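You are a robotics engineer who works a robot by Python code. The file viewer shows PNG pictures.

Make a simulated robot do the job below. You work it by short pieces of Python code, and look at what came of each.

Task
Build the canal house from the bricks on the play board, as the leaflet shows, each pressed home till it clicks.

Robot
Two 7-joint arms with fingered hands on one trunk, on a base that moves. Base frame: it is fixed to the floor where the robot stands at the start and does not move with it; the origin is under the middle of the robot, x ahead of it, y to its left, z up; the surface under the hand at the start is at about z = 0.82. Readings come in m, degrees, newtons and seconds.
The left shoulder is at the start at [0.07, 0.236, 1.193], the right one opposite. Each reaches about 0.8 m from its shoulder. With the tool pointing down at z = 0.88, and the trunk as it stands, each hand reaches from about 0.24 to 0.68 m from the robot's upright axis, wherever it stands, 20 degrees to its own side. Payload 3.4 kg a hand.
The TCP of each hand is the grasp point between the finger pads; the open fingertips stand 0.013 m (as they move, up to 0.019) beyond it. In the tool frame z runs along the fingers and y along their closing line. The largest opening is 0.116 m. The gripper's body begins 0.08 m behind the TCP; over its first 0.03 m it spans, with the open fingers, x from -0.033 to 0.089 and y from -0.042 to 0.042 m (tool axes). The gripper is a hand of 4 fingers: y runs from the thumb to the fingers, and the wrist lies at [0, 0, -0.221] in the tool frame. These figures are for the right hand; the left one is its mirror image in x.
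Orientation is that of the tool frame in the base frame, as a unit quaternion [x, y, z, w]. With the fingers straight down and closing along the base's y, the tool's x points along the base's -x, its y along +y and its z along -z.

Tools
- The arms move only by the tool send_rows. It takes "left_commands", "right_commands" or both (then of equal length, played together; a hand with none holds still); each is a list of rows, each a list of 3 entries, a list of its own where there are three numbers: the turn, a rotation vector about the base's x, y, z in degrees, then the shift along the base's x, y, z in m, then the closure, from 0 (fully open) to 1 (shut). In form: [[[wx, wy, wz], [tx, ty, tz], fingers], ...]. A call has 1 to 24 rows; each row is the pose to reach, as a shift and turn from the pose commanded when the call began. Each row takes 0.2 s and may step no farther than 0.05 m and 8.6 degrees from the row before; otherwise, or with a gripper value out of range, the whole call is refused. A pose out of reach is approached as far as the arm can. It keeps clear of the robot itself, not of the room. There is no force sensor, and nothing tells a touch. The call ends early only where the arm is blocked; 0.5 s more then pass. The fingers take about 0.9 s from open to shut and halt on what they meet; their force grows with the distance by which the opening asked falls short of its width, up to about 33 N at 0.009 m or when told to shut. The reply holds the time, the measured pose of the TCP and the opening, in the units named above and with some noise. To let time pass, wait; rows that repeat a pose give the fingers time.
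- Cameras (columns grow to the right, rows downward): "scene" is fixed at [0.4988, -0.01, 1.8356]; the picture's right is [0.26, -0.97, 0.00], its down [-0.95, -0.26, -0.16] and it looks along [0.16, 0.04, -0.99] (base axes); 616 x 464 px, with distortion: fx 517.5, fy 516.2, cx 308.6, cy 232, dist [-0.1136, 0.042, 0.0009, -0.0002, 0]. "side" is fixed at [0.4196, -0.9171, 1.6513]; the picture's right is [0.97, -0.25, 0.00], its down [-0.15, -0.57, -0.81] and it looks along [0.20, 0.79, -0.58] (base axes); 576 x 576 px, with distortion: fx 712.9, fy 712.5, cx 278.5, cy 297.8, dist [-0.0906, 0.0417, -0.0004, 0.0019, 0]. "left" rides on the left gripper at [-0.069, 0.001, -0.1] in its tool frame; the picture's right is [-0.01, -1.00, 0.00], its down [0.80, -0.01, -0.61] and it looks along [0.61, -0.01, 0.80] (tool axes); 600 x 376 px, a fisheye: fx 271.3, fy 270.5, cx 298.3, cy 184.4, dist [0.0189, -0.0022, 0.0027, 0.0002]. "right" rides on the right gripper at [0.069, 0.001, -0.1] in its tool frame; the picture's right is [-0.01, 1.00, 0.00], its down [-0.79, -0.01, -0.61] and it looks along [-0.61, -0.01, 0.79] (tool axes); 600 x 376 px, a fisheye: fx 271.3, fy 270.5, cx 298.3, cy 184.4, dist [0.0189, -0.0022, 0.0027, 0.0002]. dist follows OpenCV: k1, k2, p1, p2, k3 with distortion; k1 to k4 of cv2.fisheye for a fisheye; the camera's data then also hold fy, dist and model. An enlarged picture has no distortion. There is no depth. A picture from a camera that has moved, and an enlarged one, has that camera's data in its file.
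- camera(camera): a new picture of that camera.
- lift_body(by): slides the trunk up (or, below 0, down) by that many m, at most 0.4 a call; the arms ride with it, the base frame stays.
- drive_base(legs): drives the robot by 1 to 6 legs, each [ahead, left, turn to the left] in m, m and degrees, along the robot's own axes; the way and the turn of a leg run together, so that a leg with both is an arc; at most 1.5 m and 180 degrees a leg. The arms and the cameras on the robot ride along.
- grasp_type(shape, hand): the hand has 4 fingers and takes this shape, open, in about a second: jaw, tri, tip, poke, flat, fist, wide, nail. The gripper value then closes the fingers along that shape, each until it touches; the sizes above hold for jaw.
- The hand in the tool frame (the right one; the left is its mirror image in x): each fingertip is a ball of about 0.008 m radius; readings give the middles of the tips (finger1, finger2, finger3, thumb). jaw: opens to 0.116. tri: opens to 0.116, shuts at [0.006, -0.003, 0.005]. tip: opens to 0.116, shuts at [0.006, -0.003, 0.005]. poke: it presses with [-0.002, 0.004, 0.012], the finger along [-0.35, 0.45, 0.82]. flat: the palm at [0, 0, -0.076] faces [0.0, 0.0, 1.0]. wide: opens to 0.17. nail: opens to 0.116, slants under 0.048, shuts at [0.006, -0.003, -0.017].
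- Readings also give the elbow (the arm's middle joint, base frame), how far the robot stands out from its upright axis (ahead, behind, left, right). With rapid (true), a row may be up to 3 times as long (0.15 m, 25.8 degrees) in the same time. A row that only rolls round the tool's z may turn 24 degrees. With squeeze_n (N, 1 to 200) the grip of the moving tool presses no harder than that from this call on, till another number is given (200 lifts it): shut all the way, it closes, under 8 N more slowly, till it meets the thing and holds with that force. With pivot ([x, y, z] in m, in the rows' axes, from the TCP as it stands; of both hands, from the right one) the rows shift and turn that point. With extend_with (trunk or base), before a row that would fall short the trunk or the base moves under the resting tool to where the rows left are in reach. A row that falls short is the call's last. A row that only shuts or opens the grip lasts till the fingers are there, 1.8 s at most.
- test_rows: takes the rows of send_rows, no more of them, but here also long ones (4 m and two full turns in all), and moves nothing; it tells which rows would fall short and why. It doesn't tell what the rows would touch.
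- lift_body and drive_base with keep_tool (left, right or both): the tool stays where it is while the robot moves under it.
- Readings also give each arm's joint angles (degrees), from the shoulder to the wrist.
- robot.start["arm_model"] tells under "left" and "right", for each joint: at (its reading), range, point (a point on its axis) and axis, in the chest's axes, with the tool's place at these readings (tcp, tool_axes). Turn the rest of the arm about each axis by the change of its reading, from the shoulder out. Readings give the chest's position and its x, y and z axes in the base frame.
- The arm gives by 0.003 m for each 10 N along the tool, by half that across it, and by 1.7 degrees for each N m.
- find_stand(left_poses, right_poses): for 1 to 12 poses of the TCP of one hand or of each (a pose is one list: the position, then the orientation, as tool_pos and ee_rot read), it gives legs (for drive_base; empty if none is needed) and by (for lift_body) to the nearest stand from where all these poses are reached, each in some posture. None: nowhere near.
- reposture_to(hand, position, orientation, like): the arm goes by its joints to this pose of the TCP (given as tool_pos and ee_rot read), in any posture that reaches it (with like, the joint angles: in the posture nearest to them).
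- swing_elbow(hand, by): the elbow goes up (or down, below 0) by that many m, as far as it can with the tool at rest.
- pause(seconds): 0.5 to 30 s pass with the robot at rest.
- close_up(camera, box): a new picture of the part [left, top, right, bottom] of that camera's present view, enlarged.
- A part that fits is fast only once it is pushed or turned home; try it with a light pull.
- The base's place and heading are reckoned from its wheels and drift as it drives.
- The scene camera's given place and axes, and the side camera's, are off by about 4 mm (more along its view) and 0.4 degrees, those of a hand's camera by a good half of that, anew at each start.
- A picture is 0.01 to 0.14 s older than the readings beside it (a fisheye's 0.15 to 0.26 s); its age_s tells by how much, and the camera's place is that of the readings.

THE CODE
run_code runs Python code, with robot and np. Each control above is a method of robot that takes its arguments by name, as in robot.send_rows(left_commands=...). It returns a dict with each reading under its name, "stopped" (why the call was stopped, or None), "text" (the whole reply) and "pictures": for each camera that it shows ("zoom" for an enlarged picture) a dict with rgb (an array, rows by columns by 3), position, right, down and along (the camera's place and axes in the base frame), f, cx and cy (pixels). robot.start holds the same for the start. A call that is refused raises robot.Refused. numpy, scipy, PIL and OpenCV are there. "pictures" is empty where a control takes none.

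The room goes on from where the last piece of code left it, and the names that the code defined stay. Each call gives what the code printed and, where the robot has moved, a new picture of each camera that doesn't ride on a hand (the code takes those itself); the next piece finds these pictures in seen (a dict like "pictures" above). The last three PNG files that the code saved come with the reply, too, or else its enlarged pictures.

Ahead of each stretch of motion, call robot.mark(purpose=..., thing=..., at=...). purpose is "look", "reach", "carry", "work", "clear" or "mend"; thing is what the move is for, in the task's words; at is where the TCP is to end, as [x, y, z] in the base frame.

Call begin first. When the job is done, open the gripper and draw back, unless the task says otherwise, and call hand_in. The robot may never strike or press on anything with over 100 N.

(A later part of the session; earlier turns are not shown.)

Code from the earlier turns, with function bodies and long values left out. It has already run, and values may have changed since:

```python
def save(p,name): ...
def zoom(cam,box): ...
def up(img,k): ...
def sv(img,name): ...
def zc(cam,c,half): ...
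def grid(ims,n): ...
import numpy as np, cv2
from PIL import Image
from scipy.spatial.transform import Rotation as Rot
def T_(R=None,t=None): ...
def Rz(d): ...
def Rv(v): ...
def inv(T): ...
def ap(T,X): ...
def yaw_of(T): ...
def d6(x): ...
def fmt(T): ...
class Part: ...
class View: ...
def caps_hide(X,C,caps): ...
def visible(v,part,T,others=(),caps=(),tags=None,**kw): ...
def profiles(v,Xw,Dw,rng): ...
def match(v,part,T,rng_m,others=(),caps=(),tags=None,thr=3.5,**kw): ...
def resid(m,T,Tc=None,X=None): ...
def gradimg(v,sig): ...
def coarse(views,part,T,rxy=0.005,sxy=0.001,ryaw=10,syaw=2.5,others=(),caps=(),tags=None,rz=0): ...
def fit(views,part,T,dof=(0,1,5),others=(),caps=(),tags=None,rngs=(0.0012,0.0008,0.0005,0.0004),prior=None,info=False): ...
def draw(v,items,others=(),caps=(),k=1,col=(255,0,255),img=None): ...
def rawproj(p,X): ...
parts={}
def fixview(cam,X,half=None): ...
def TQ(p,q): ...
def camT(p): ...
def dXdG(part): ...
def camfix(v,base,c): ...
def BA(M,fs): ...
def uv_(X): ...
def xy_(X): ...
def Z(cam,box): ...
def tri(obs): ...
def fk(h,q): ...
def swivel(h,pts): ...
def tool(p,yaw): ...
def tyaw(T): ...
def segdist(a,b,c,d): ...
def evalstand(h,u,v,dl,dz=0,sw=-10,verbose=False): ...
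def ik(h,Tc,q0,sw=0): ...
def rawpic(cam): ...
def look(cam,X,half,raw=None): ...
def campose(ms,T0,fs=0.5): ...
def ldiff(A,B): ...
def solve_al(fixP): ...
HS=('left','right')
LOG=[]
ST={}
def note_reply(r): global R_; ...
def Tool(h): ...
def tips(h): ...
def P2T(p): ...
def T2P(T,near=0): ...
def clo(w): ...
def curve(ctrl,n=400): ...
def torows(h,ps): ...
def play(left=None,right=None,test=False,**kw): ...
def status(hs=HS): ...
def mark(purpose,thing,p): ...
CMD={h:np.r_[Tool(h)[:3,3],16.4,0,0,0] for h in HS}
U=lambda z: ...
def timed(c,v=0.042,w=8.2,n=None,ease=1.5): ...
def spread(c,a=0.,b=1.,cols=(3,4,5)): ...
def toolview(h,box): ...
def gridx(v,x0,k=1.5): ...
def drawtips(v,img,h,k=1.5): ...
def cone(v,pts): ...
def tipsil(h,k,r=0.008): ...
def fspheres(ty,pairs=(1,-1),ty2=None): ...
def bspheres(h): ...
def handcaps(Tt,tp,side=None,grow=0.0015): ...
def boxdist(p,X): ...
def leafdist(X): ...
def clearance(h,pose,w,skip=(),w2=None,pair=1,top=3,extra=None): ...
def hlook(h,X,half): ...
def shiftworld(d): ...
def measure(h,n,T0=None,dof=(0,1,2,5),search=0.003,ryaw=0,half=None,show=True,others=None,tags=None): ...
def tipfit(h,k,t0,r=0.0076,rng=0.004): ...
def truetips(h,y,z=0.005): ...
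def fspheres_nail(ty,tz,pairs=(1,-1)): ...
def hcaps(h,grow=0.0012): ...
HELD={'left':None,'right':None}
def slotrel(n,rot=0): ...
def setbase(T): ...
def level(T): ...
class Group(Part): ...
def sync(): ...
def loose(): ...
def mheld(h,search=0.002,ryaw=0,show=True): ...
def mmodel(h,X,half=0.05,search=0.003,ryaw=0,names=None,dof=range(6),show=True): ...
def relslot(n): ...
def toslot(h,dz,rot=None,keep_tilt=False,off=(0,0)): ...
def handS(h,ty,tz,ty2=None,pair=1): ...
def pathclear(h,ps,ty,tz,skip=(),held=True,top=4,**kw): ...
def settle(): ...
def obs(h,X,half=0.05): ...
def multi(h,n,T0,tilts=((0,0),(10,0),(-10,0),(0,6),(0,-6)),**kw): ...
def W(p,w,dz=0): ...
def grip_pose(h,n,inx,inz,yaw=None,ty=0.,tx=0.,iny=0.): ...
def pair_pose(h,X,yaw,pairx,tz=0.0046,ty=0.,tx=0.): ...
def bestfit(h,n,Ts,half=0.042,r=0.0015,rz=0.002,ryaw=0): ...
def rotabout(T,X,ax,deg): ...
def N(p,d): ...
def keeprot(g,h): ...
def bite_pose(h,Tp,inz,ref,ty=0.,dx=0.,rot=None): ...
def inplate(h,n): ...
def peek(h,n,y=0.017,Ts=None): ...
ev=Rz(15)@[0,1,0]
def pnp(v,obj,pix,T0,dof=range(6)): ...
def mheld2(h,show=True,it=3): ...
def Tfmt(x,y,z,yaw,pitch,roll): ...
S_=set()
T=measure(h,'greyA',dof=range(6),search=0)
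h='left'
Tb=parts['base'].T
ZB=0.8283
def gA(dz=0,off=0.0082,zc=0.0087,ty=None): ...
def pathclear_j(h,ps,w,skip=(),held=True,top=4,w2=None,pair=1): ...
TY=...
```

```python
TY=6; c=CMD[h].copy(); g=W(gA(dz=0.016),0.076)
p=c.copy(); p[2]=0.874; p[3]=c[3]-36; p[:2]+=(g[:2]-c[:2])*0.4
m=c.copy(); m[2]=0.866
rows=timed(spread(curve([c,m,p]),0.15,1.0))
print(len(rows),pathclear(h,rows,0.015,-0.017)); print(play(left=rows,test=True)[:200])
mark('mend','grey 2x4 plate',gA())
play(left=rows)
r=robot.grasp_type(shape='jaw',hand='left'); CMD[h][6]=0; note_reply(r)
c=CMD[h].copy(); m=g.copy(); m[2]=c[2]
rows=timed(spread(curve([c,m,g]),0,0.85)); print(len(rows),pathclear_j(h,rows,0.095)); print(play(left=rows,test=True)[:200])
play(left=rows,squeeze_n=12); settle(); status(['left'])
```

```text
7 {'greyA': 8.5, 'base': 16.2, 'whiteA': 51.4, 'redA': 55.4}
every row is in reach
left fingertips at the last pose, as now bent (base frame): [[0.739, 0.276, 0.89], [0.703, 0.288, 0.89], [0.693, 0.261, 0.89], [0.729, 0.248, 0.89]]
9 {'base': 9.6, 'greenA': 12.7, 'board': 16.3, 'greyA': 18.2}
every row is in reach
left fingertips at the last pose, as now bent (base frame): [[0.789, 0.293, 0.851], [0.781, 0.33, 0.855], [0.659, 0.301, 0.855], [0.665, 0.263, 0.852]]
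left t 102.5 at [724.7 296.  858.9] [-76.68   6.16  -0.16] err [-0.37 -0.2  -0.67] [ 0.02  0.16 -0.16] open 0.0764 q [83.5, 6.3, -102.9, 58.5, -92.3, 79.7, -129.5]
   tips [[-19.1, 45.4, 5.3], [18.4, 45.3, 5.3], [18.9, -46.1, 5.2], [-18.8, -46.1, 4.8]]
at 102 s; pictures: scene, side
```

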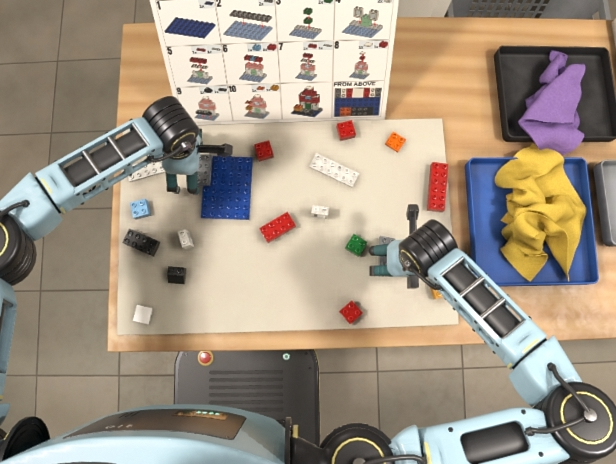

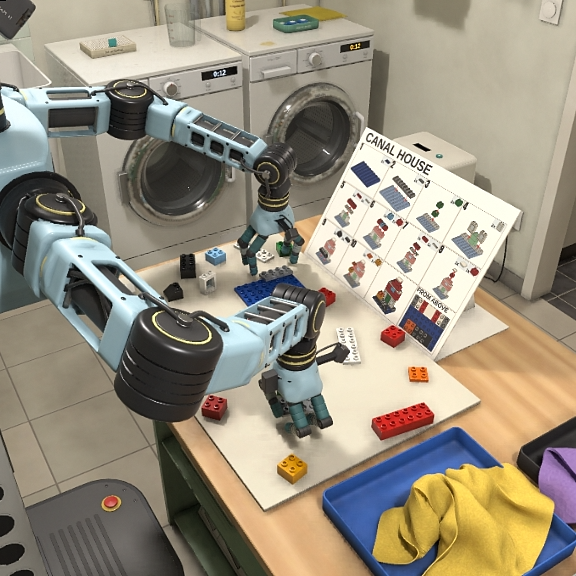

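```python
T=measure(h,'greyA',dof=range(6),search=0.003); parts['greyA'].T=T; T=measure(h,'greyA',dof=range(6),search=0); parts['greyA'].T=T
Tb=mmodel(h,ap(parts['base'].T,[0.02,0.0,0.0064]),0.06,search=0.003)
print(fmt(relslot('greyA')[0])); print('in tool',fmt(inv(P2T(CMD[h]))@T)); print(np.round(gA()-CMD[h],4))
sv(grid([ST['img','greyA'],ST['img','model']],2),'a.png'); Image.fromarray(ST[h,'raw']['rgb']).resize((1200,752),Image.LANCZOS).save('b.png')
mheld2('right')
```

```text
left greyA d [ 0.1  -1.06  0.3 ] xyz   731.32   268.96   836.69  yaw -166.76 pitch   0.30 roll   9.82 n 457/483 med 0.22
left greyA d [ 0.01  0.   -0.02] xyz   731.32   268.96   836.67  yaw -166.78 pitch   0.37 roll   9.85 n 458/483 med 0.19
left model d [ 0.19 -1.17  0.81] xyz   711.21   215.09   829.49  yaw   13.30 pitch  -0.16 roll  -0.27 n 1041/1049 med 0.22
xyz    -0.02    15.76     0.92  yaw   -0.08 pitch  -0.21 roll  -9.57
in tool xyz   -30.15    -0.14    19.84  yaw  -89.97 pitch  -0.38 roll -164.15
[ 0.0002 -0.0012 -0.016  -0.0713  0.      0.      0.    ]
right greyB d [ 0. -0.  0.] xyz   664.54  -118.67   844.20  yaw -169.65 pitch -12.72 roll -13.72 n 341/343 med 0.34
   in tool xyz    18.90   -28.54    -3.40  yaw -175.92 pitch  12.72 roll 166.28 moved [ 0.01 -0.   -0.02]
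at 102 s; pictures: a.png, b.png
```

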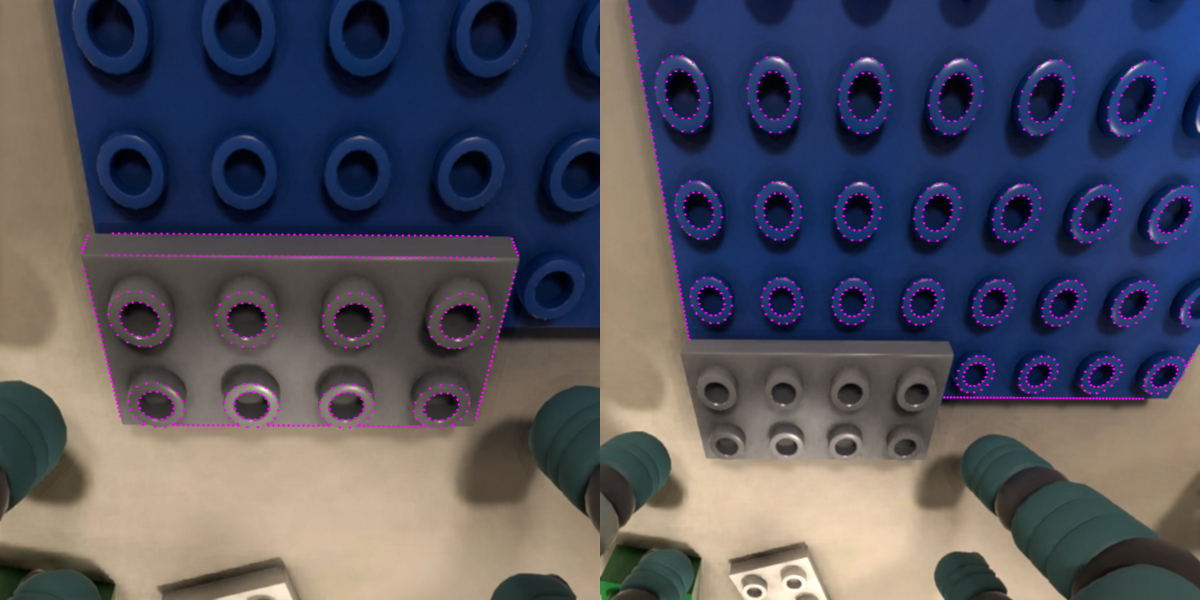

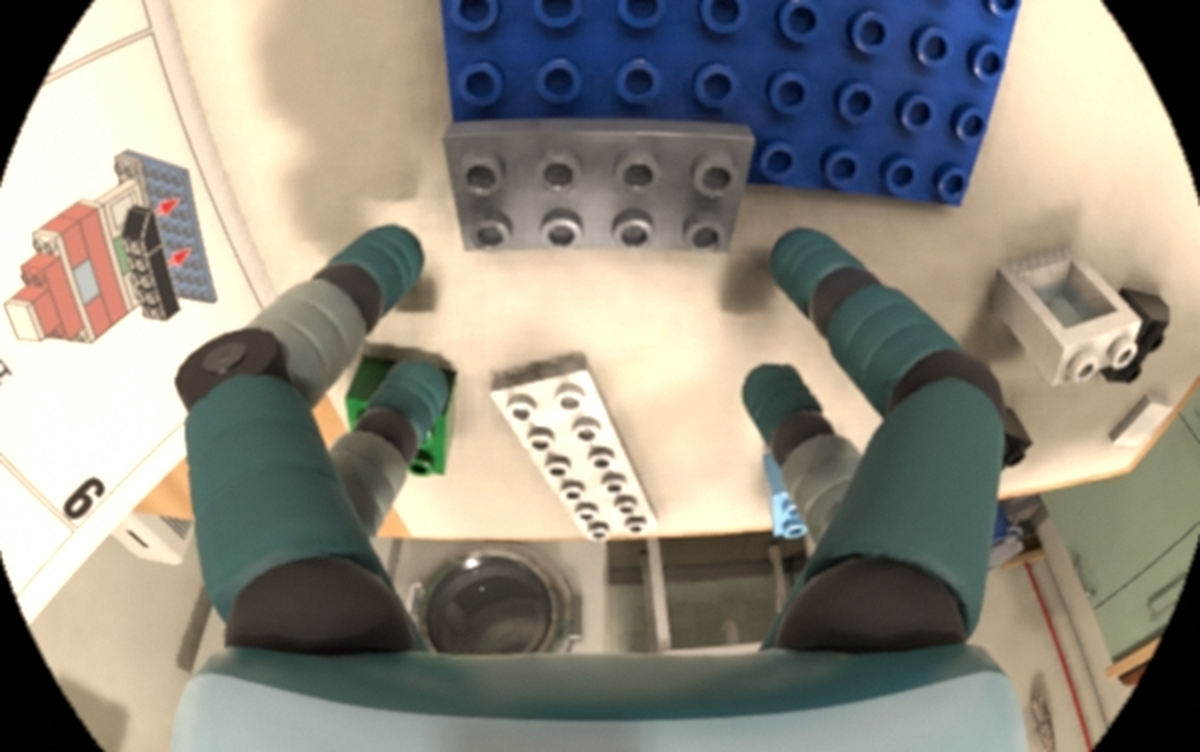

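```python
ZB=0.8294; c=CMD[h].copy(); g=W(gA(zc=0.0089,off=0.0085),0.072)
m=g.copy(); m[2]=c[2]-0.004; m[6]=c[6]
play(left=timed(curve([c,m,g]),n=4)); settle(); status(['left'])
T=measure(h,'greyA',dof=range(6),search=0.002); parts['greyA'].T=T; T=measure(h,'greyA',dof=range(6),search=0); parts['greyA'].T=T
print('tips in plate',(ap(inv(T)@P2T(CMD[h]),tips(h))*1000).round(1).tolist())
sv(grid([ST['img','greyA'],cv2.resize(look('side',T[:3,3],0.05).rgb,(600,600))],2),'a.png')
```

```text
left t 104.7 at [724.4 296.3 842.7] [-76.67   6.03  -0.17] err [-0.73  1.07 -2.16] [ 0.1   0.03 -0.17] open 0.0717 q [81.9, 5.2, -103.5, 56.4, -92.9, 78.3, -130.0]
   tips [[-19.1, 44.0, 5.0], [18.8, 43.8, 4.4], [19.3, -44.2, 4.1], [-19.0, -43.7, 5.6]]
left greyA d [-0.25  0.62  0.73] xyz   731.07   269.58   837.40  yaw -166.81 pitch   0.18 roll   9.84 n 452/476 med 0.25
left greyA d [-0.02  0.   -0.04] xyz   731.06   269.58   837.36  yaw -166.80 pitch   0.19 roll   9.85 n 453/476 med 0.24
tips in plate [[-44.1, -7.7, 1.7], [-43.9, -44.0, 12.7], [44.1, -44.3, 13.4], [43.6, -7.9, 1.5]]
at 105 s; pictures: scene, side, a.png
```

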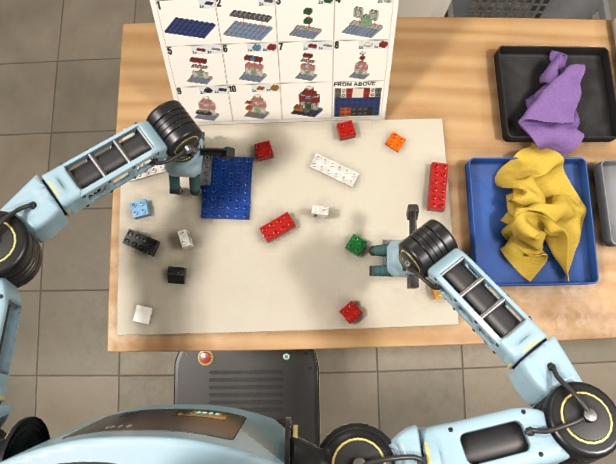

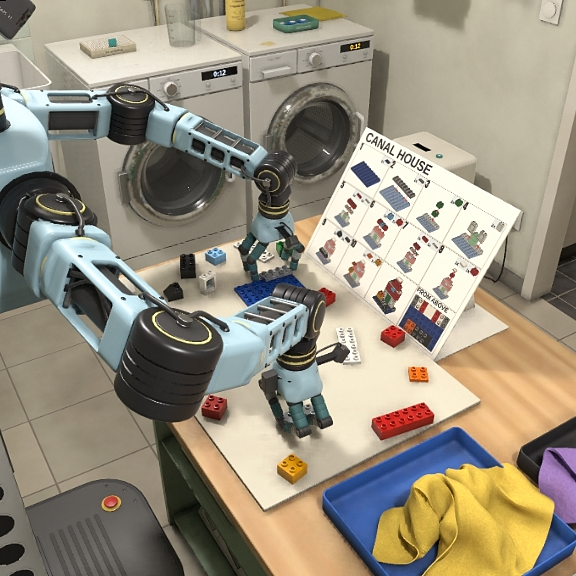

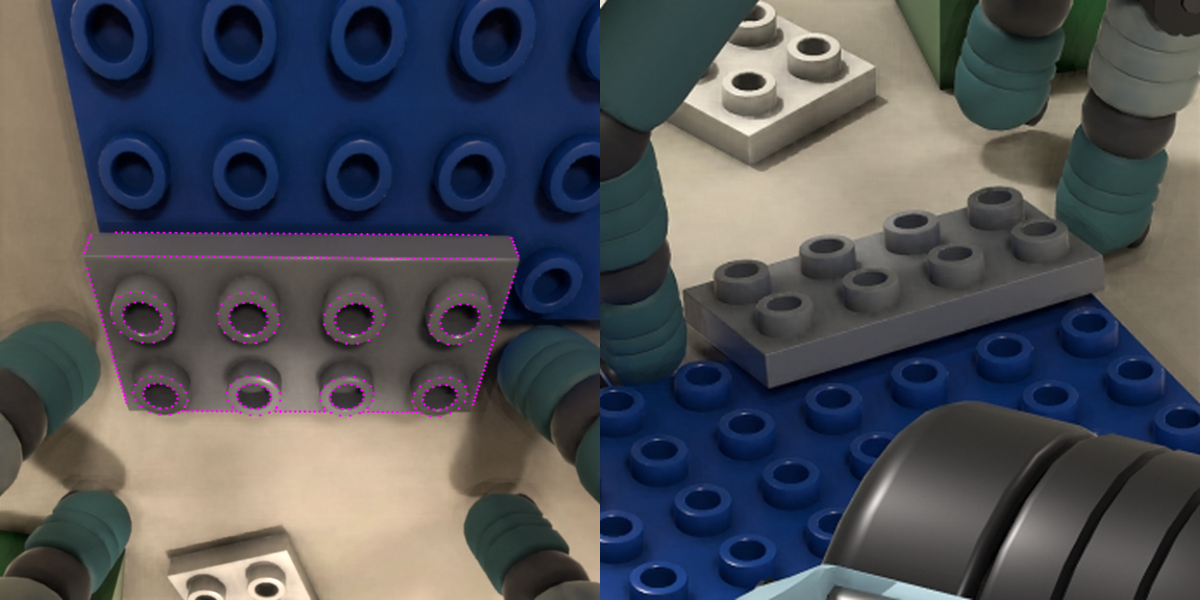

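```python
c=CMD[h].copy(); p=W(c,0.066,0.0016); q=W(p,0.056)
play(left=[p,W(p,0.061),q,q],squeeze_n=12); settle(); status(['left'])
T=measure(h,'greyA',dof=range(6),search=0.002); parts['greyA'].T=T; T=measure(h,'greyA',dof=range(6),search=0); parts['greyA'].T=T
print('tips in plate',(ap(inv(T)@P2T(CMD[h]),tips(h))*1000).round(1).tolist())
sv(grid([ST['img','greyA'],cv2.resize(look('side',T[:3,3],0.05).rgb,(600,600))],2),'a.png')
```

```text
left t 107.0 at [724.  295.4 847.6] [-76.46   5.89  -0.25] err [-1.11  0.16  1.16] [ 0.32 -0.11 -0.25] open 0.0539 q [82.2, 5.3, -103.3, 56.7, -92.7, 78.5, -129.9]
   tips [[-19.0, 34.9, 5.2], [19.3, 34.2, 3.3], [19.7, -33.8, 5.0], [-18.7, -35.4, 3.9]]
left greyA d [ 0.03 -1.82 -1.58] xyz   731.08   267.76   835.78  yaw -166.88 pitch   0.42 roll  11.59 n 287/442 med 0.84
left greyA d [ 0.13 -0.24  0.14] xyz   731.22   267.52   835.92  yaw -166.90 pitch   0.43 roll  12.48 n 287/441 med 0.71
tips in plate [[-35.3, -9.2, 5.2], [-34.6, -44.9, 19.2], [33.4, -45.6, 18.2], [35.0, -8.8, 7.0]]
at 107 s; pictures: scene, side, a.png
```

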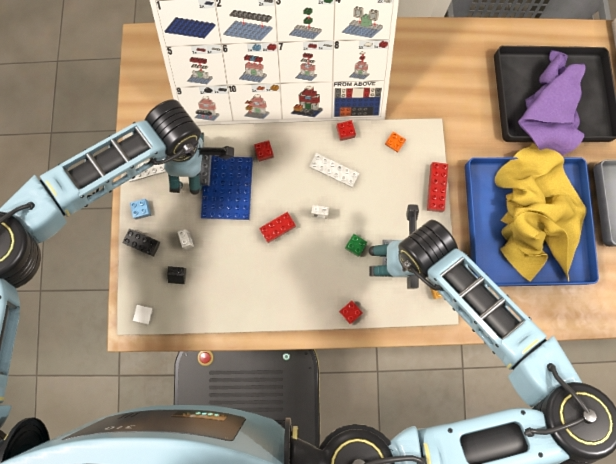

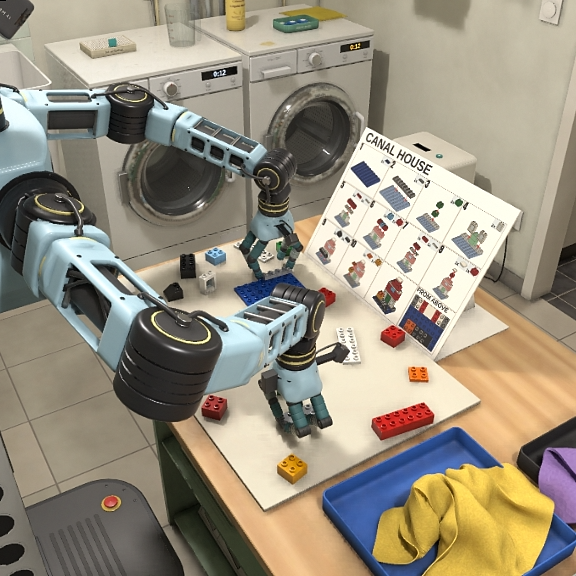

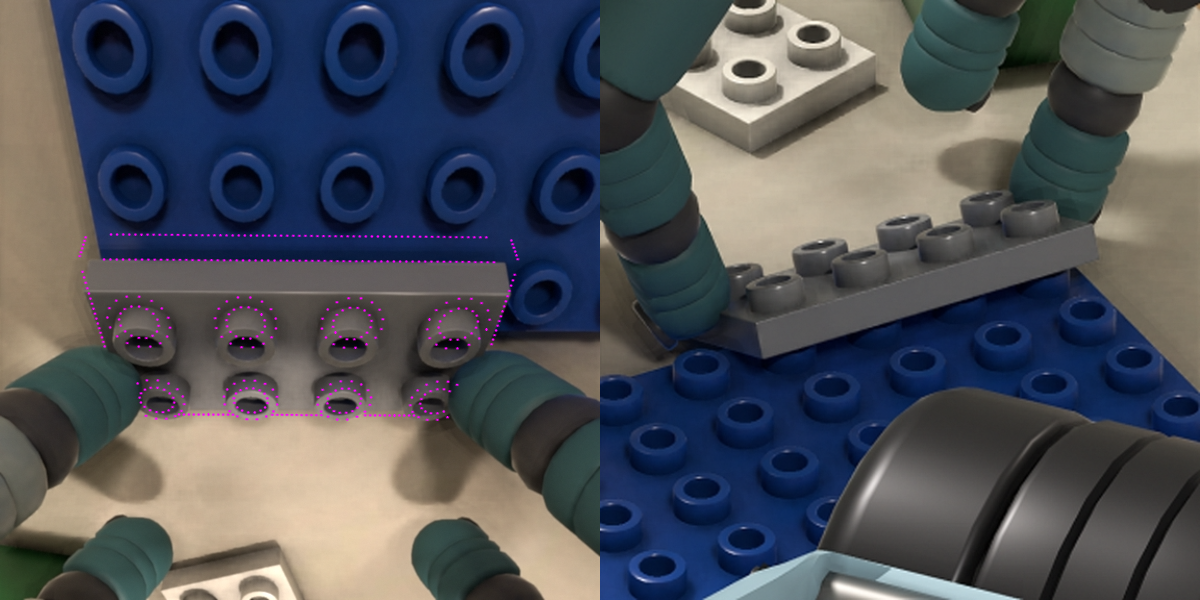

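```python
Tb=parts['base'].T
piv=ap(Tb,[0.032,0.0479,0.0064]); best=None
for ang in(20,24,28):
    T0=Tb@T_(None,[0.032,0.0479,0.0064])@T_(Rot.from_euler('x',-ang,degrees=True).as_matrix())@T_(Rz(180)); T0[2,3]-=0.001
    T=measure(h,'greyA',T0,dof=range(6),search=0.002); T=measure(h,'greyA',T,dof=range(6),search=0)
parts['greyA'].T=T
Tb=mmodel(h,ap(parts['base'].T,[0.02,0.0,0.0064]),0.06,search=0.003); print(fmt(relslot('greyA')[0]))
print('tips in plate',(ap(inv(T)@P2T(CMD[h]),tips(h))*1000).round(1).tolist())
_=truetips(h,0.035,0.0045)
sv(grid([ST['img','greyA'],ST['img','model']],2),'a.png'); sv(grid(_,2),'b.png')
```

```text
left greyA d [-0.47  0.76 -0.98] xyz   730.84   269.86   833.77  yaw -166.75 pitch   0.04 roll  24.18 n 403/428 med 0.28
left greyA d [ 0.01 -0.02 -0.  ] xyz   730.85   269.84   833.77  yaw -166.77 pitch   0.10 roll  24.20 n 398/429 med 0.29
left greyA d [-0.47  0.76 -0.98] xyz   730.84   269.85   833.77  yaw -166.77 pitch   0.09 roll  24.17 n 404/428 med 0.29
left greyA d [ 0.01 -0.01 -0.  ] xyz   730.85   269.84   833.76  yaw -166.78 pitch   0.10 roll  24.20 n 403/429 med 0.29
left greyA d [-0.48  0.75 -0.98] xyz   730.83   269.85   833.78  yaw -166.76 pitch   0.05 roll  24.18 n 402/428 med 0.28
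left greyA d [ 0.01 -0.01 -0.01] xyz   730.85   269.84   833.77  yaw -166.77 pitch   0.09 roll  24.20 n 402/428 med 0.28
left model d [-0.44  1.01 -2.4 ] xyz   710.77   216.10   827.09  yaw   13.21 pitch  -0.13 roll  -0.02 n 1194/1219 med 0.22
xyz    -0.17    15.73     0.22  yaw    0.02 pitch   0.04 roll -24.18
tips in plate [[-35.2, -4.8, 8.2], [-34.5, -36.9, 29.1], [33.5, -38.1, 27.9], [35.1, -4.3, 9.5]]
left seen tips [[-19.0, 34.2, 1.8], [19.0, 33.3, 4.2], [19.0, -32.9, 4.1], [-19.0, -34.2, 1.1]]
at 107 s; pictures: a.png, b.png
```

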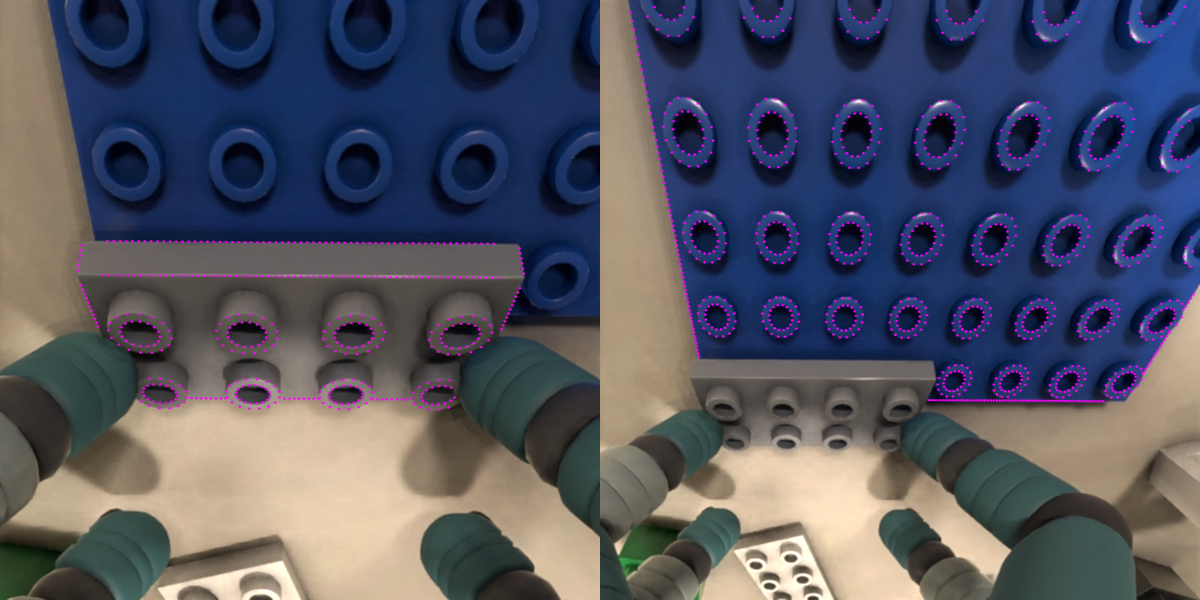

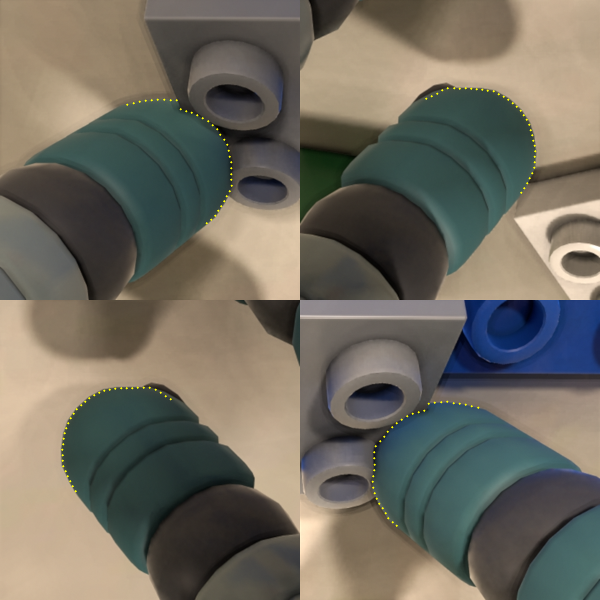

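```python
ZB=0.8287; TY=6
c=CMD[h].copy()
up1=W(gA(off=0.006,zc=0.0064+0.021),0.056); over=W(gA(off=-0.013,zc=0.0064+0.024),0.056); push=W(gA(off=-0.013,zc=0.0064+0.0172),0.056)
m=W(c,0.056); m[2]=over[2]
mark('mend','grey 2x4 plate',push)
rows=np.vstack([timed(curve([c,m,over]),n=4),timed(curve([over,push]),n=3)])
play(left=rows,squeeze_n=3); settle(); status(['left'])
def mA(h='left',n='greyA',angs=(3,9,15,24),show=True):
    Tb=mmodel(h,ap(parts['base'].T,[0.02,0.0,0.0064]),0.06,search=0.003,show=False); Ts=[]
    v=hlook(h,ap(Tb,[0.032,0.0479,0.010]),0.045); caps=hcaps(h); res=[]
    for ang in angs:
        T=Tb@T_(None,[0.032,0.0479,0.0072])@T_(Rot.from_euler('x',-ang,degrees=True).as_matrix())@T_(Rz(180))
        for i in range(2): T,st,ms=fit([v],parts[n],T,dof=range(6),others=[parts['base']],caps=caps,info=True)
        res.append((st['n']/(0.2+st['med']),T,st))
    sc,T,st=max(res,key=lambda x:x[0]); parts[n].T=T; ST['img',n]=draw(v,[(parts[n],T)],[parts['base']],caps)
    if show:
        print('base',fmt(Tb)); print('rel',fmt(relslot(n)[0]),st)
        print('tips in plate',(ap(inv(T)@P2T(CMD[h]),tips(h))*1000).round(1).tolist())
    return T
T=mA(); sv(grid([ST['img','greyA'],cv2.resize(look('side',T[:3,3],0.05).rgb,(600,600))],2),'a.png')
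```

```text
left t 109.3 at [727.5 274.7 857.8] [-76.67   6.06  -0.24] err [-2.1  -0.61 -1.11] [ 0.1   0.06 -0.24] open 0.0557 q [83.0, 2.1, -102.6, 54.8, -92.2, 80.1, -129.0]
   tips [[-19.4, 35.8, 4.9], [19.1, 36.0, 3.8], [19.1, -36.1, 4.8], [-17.3, -35.9, 2.9]]
base xyz   711.71   216.27   829.06  yaw   13.31 pitch  -0.14 roll  -0.34
rel xyz    -0.15    17.13    -0.25  yaw   -0.01 pitch  -0.06 roll -21.68 {'n': 441, 'nvis': 447, 'med': 0.2599260563671819}
tips in plate [[-35.0, 19.9, 10.1], [-35.2, -13.5, 29.2], [36.9, -14.0, 28.5], [36.7, 19.0, 13.1]]
at 109 s; pictures: scene, side, a.png
```

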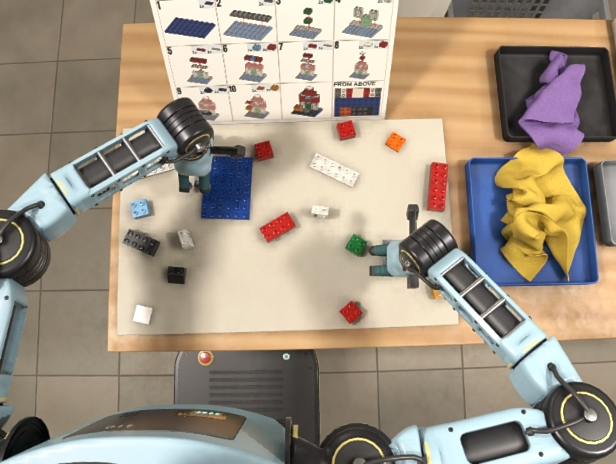

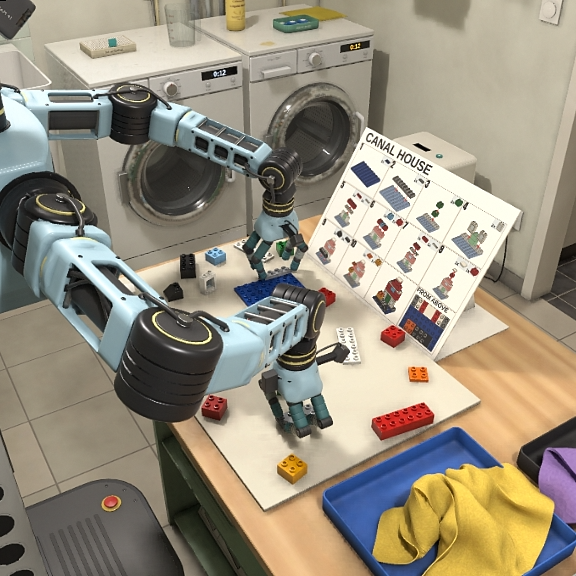

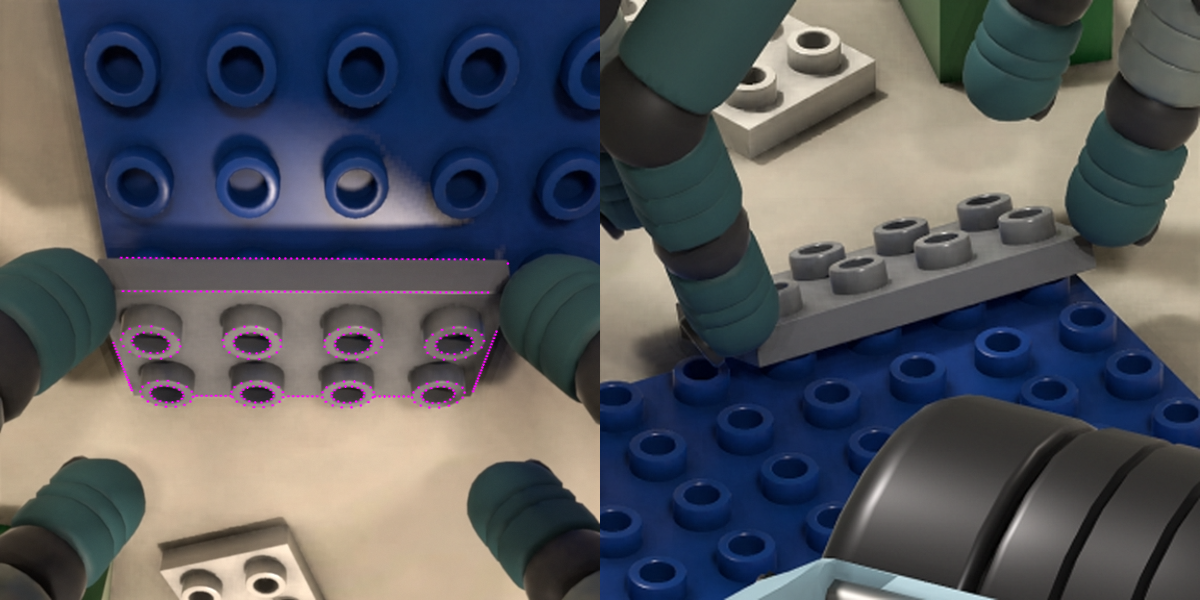

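```python
ZB=0.8290; c=CMD[h].copy()
p=W(gA(off=-0.0115,zc=0.0064+0.0152),0.048)
play(left=timed(curve([c,p]),n=4),squeeze_n=3); settle(); status(['left'])
def mA2(show=True,search=0.004):
    n='greyA'; Tb=mmodel(h,ap(parts['base'].T,[0.02,0.0,0.0064]),0.06,search=0.003,show=False)
    T=measure(h,n,dof=range(6),search=search,ryaw=6 if search else 0,show=False); T=measure(h,n,T,dof=range(6),search=0); parts[n].T=T
    print('base',fmt(Tb)); print('rel',fmt(relslot(n)[0]))
    print('tips in plate',(ap(inv(T)@P2T(CMD[h]),tips(h))*1000).round(1).tolist()); return T
parts['greyA'].T[:3,3]+=0.004*ev
T=mA2(); sv(grid([ST['img','greyA'],cv2.resize(look('side',T[:3,3],0.05).rgb,(600,600))],2),'a.png')
```

```text
left t 111.4 at [729.1 275.8 857.4] [-76.74   5.98  -0.26] err [-0.92 -1.1   0.28] [-0.05 -0.02 -0.26] open 0.0468 q [82.8, 2.1, -102.6, 54.3, -92.2, 79.9, -129.5]
   tips [[-19.0, 30.9, 3.6], [18.6, 30.2, 4.5], [17.9, -29.7, 4.0], [-17.9, -30.9, 3.7]]
left greyA d [ 0.02  0.   -0.01] xyz   730.90   272.06   833.95  yaw -166.57 pitch   0.32 roll  21.82 n 390/394 med 0.26
base xyz   711.26   216.61   828.12  yaw   13.42 pitch  -0.11 roll  -0.25
rel xyz    -0.01    17.35    -0.42  yaw    0.01 pitch  -0.21 roll -21.57
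tips in plate [[-31.3, 19.2, 11.1], [-30.7, -14.5, 27.9], [29.2, -13.7, 28.4], [30.5, 18.1, 11.9]]
at 111 s; pictures: scene, side, a.png
```

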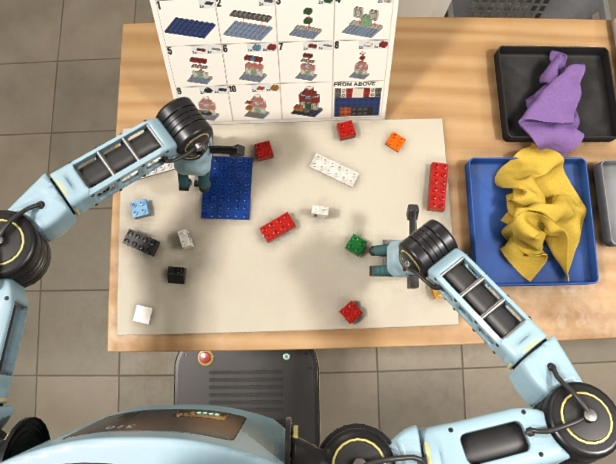

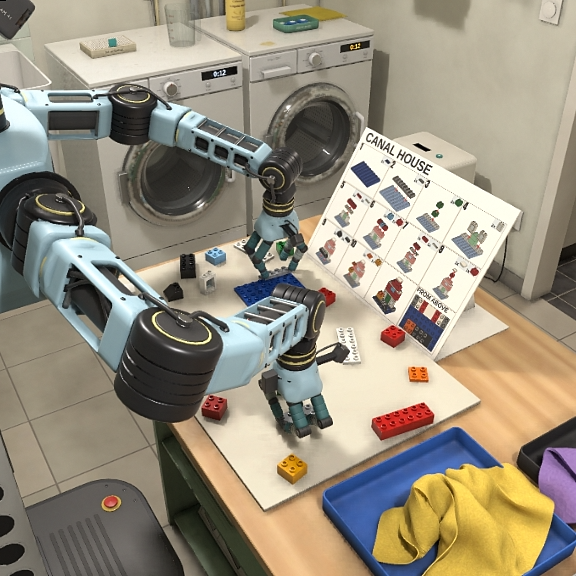

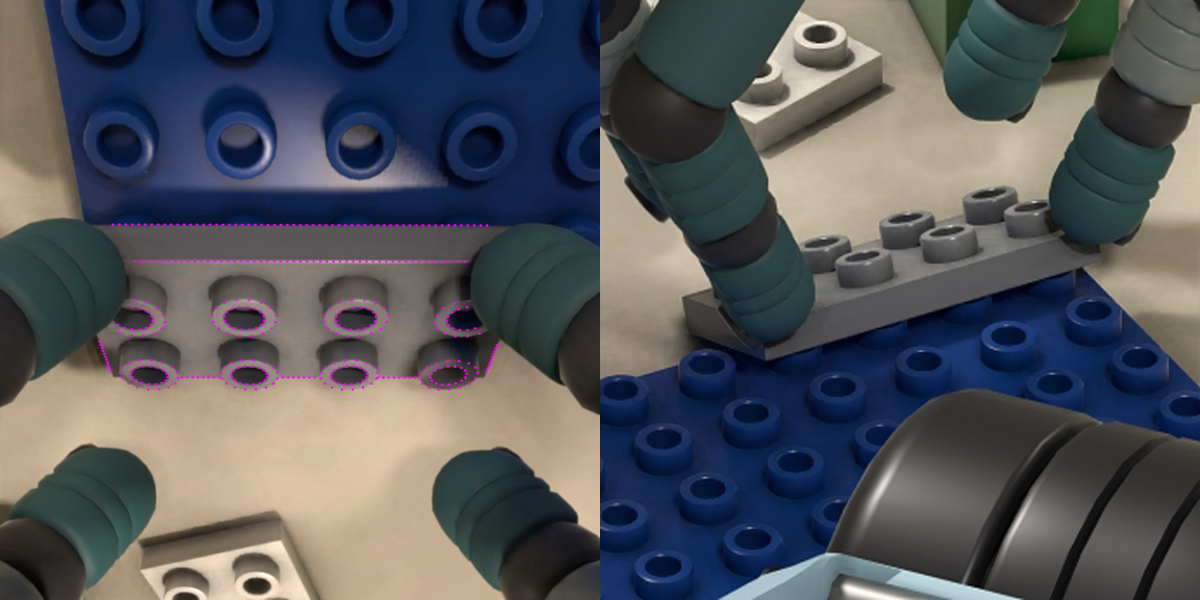

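```python
ZB=0.8288; c=CMD[h].copy()
p1=W(gA(off=-0.021,zc=0.0064+0.0155),0.040); p2=W(gA(off=-0.0205,zc=0.0064+0.0130),0.040); p3=W(gA(off=-0.0095,zc=0.0064+0.0135),0.040)
rows=np.vstack([timed(curve([c,p1,p2]),n=3),timed(curve([p2,p3]),n=4)])
play(left=rows,squeeze_n=3); settle(); status(['left'])
parts['greyA'].T[:3,3]+=0.004*ev
T=mA2(search=0.005); sv(grid([ST['img','greyA'],cv2.resize(look('side',T[:3,3],0.05).rgb,(600,600))],2),'a.png')
```

```text
left t 113.8 at [728.7 278.  854.2] [-76.71   6.06  -0.24] err [-0.46 -1.32 -1.01] [-0.15  0.06 -0.24] open 0.0399 q [82.6, 2.6, -102.8, 54.7, -92.4, 79.7, -129.4]
   tips [[-19.1, 27.5, 5.2], [19.4, 27.0, 3.7], [18.8, -26.7, 3.9], [-18.3, -27.8, 5.1]]
left greyA d [-0.18  0.27  0.06] xyz   728.79   282.25   836.13  yaw -164.94 pitch   0.23 roll  26.12 n 417/430 med 0.35
base xyz   711.52   215.90   829.45  yaw   13.51 pitch  -0.16 roll  -0.31
rel xyz     0.30    28.45     0.52  yaw    1.56 pitch  -0.08 roll -25.80
tips in plate [[-26.6, 25.1, 0.9], [-27.2, -6.7, 22.6], [26.5, -7.5, 23.0], [28.6, 23.2, 2.3]]
at 114 s; pictures: scene, side, a.png
```

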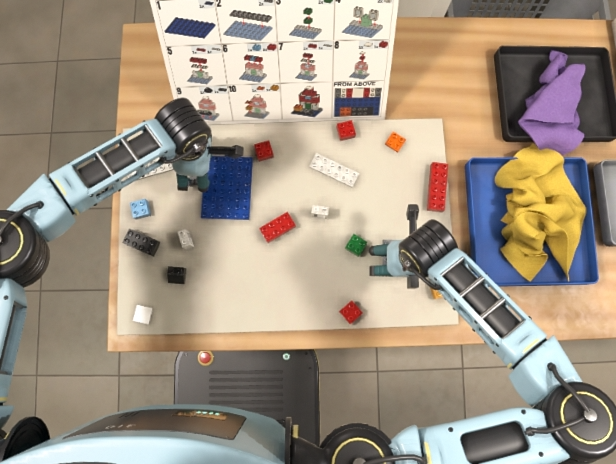

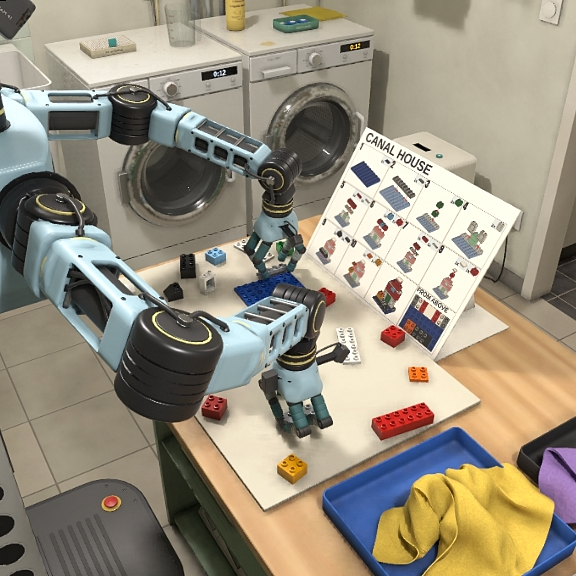

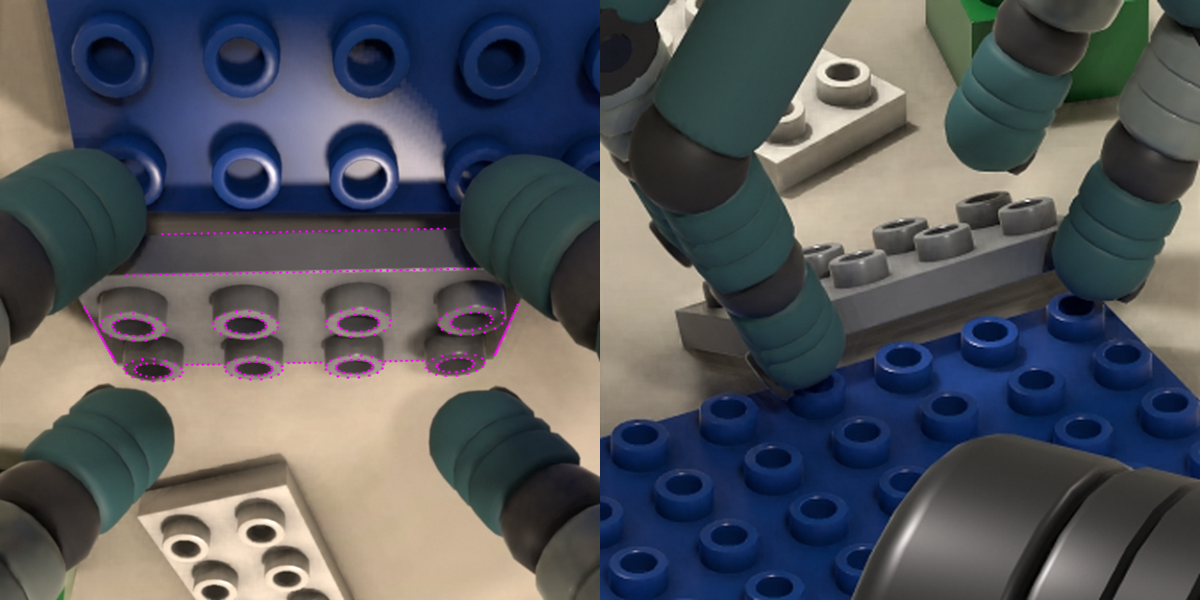

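```python
ZB=0.8292; c=CMD[h].copy()
p1=W(gA(off=-0.014,zc=0.0064+0.0135),0.044); p2=W(gA(off=-0.014,zc=0.0064+0.016),0.074)
play(left=np.vstack([timed(curve([c,p1]),n=2),timed(curve([p1,p2]),n=2)]),squeeze_n=3); settle()
T0=parts['greyA'].T.copy(); res=[]
for ang in(-5,-9,-13):
    Tt=rotabout(T0,ap(T0,[0,-0.01575,0]),T0[:3,0],ang)
    T=measure(h,'greyA',Tt,dof=range(6),search=0.002,show=False); T=measure(h,'greyA',T,dof=range(6),search=0); res.append(T)
sv(grid([ST['img','greyA'],cv2.resize(look('side',T[:3,3],0.05).rgb,(600,600))],2),'a.png')
```

```text
left greyA d [ 0.    0.02 -0.03] xyz   729.52   282.73   832.76  yaw -166.85 pitch   0.14 roll  13.23 n 441/452 med 0.23
left greyA d [ 0.01 -0.04  0.02] xyz   729.52   282.68   832.84  yaw -166.83 pitch   0.13 roll  13.21 n 439/452 med 0.21
left greyA d [-0.02 -0.01  0.04] xyz   729.52   282.73   832.76  yaw -166.85 pitch   0.13 roll  13.23 n 441/452 med 0.22
at 116 s; pictures: scene, side, a.png
```

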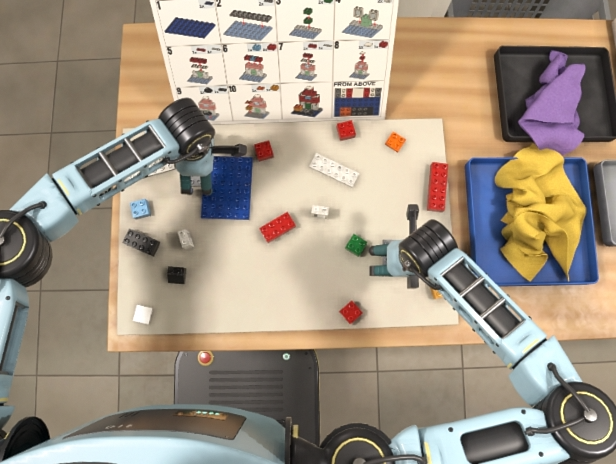

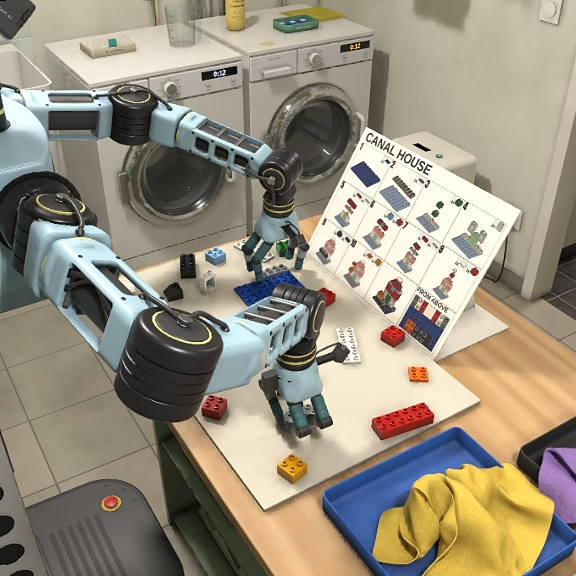

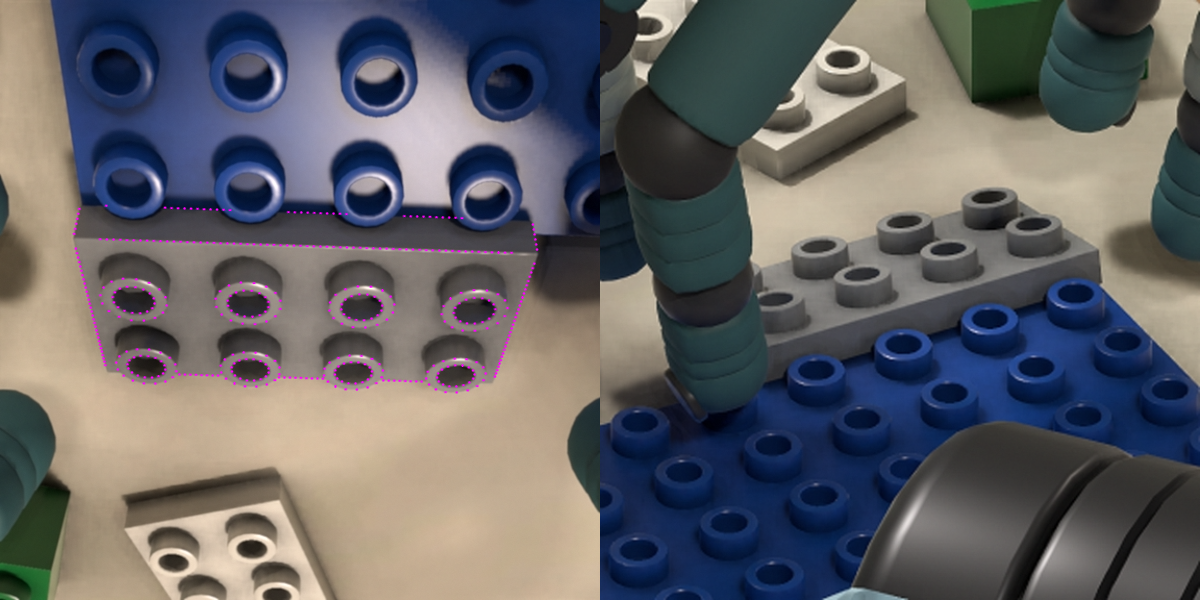

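```python
parts['greyA'].T=res[0]
Tb=mmodel(h,ap(parts['base'].T,[0.02,0.0,0.0064]),0.06,search=0.003); ZB=Tb[2,3]
c=CMD[h].copy(); g=W(gA(off=0.0088,zc=0.0088),0.074); m=g.copy(); m[2]=c[2]+0.001
mark('mend','grey 2x4 plate',g)
play(left=timed(curve([c,m,g]),n=5),squeeze_n=2); settle(); status(['left'])
T=mA2(search=0.002); _=truetips(h,0.045,0.0045)
sv(grid([ST['img','greyA'],cv2.resize(look('side',T[:3,3],0.05).rgb,(600,600))],2),'a.png')
```

```text
left model d [0.61 0.79 0.04] xyz   712.13   216.69   829.50  yaw   13.21 pitch  -0.01 roll  -0.50 n 1513/1544 med 0.22
left t 117.4 at [724.9 297.9 845.2] [-76.58   6.29  -0.1 ] err [-1.25  0.8   0.3 ] [ 0.27  0.29 -0.1 ] open 0.0728 q [82.0, 5.2, -103.5, 56.4, -93.1, 78.5, -130.0]
   tips [[-18.4, 45.1, 5.8], [19.4, 44.7, 4.7], [18.9, -45.3, 4.1], [-17.8, -44.6, 4.5]]
left greyA d [-0.01 -0.01  0.02] xyz   728.37   281.51   832.58  yaw -166.80 pitch   0.09 roll  13.32 n 427/452 med 0.22
base xyz   710.90   215.49   829.39  yaw   13.14 pitch  -0.08 roll  -0.59
rel xyz     0.02    28.28    -2.63  yaw    0.06 pitch  -0.01 roll -12.73
tips in plate [[-46.5, 3.0, 3.9], [-46.1, -32.3, 17.5], [43.9, -31.7, 18.0], [43.2, 2.8, 5.5]]
left seen tips [[-19.0, 44.3, 2.7], [19.0, 45.0, 3.9], [19.0, -44.6, 3.9], [-19.0, -43.5, 1.8]]
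at 117 s; pictures: scene, side, a.png
```

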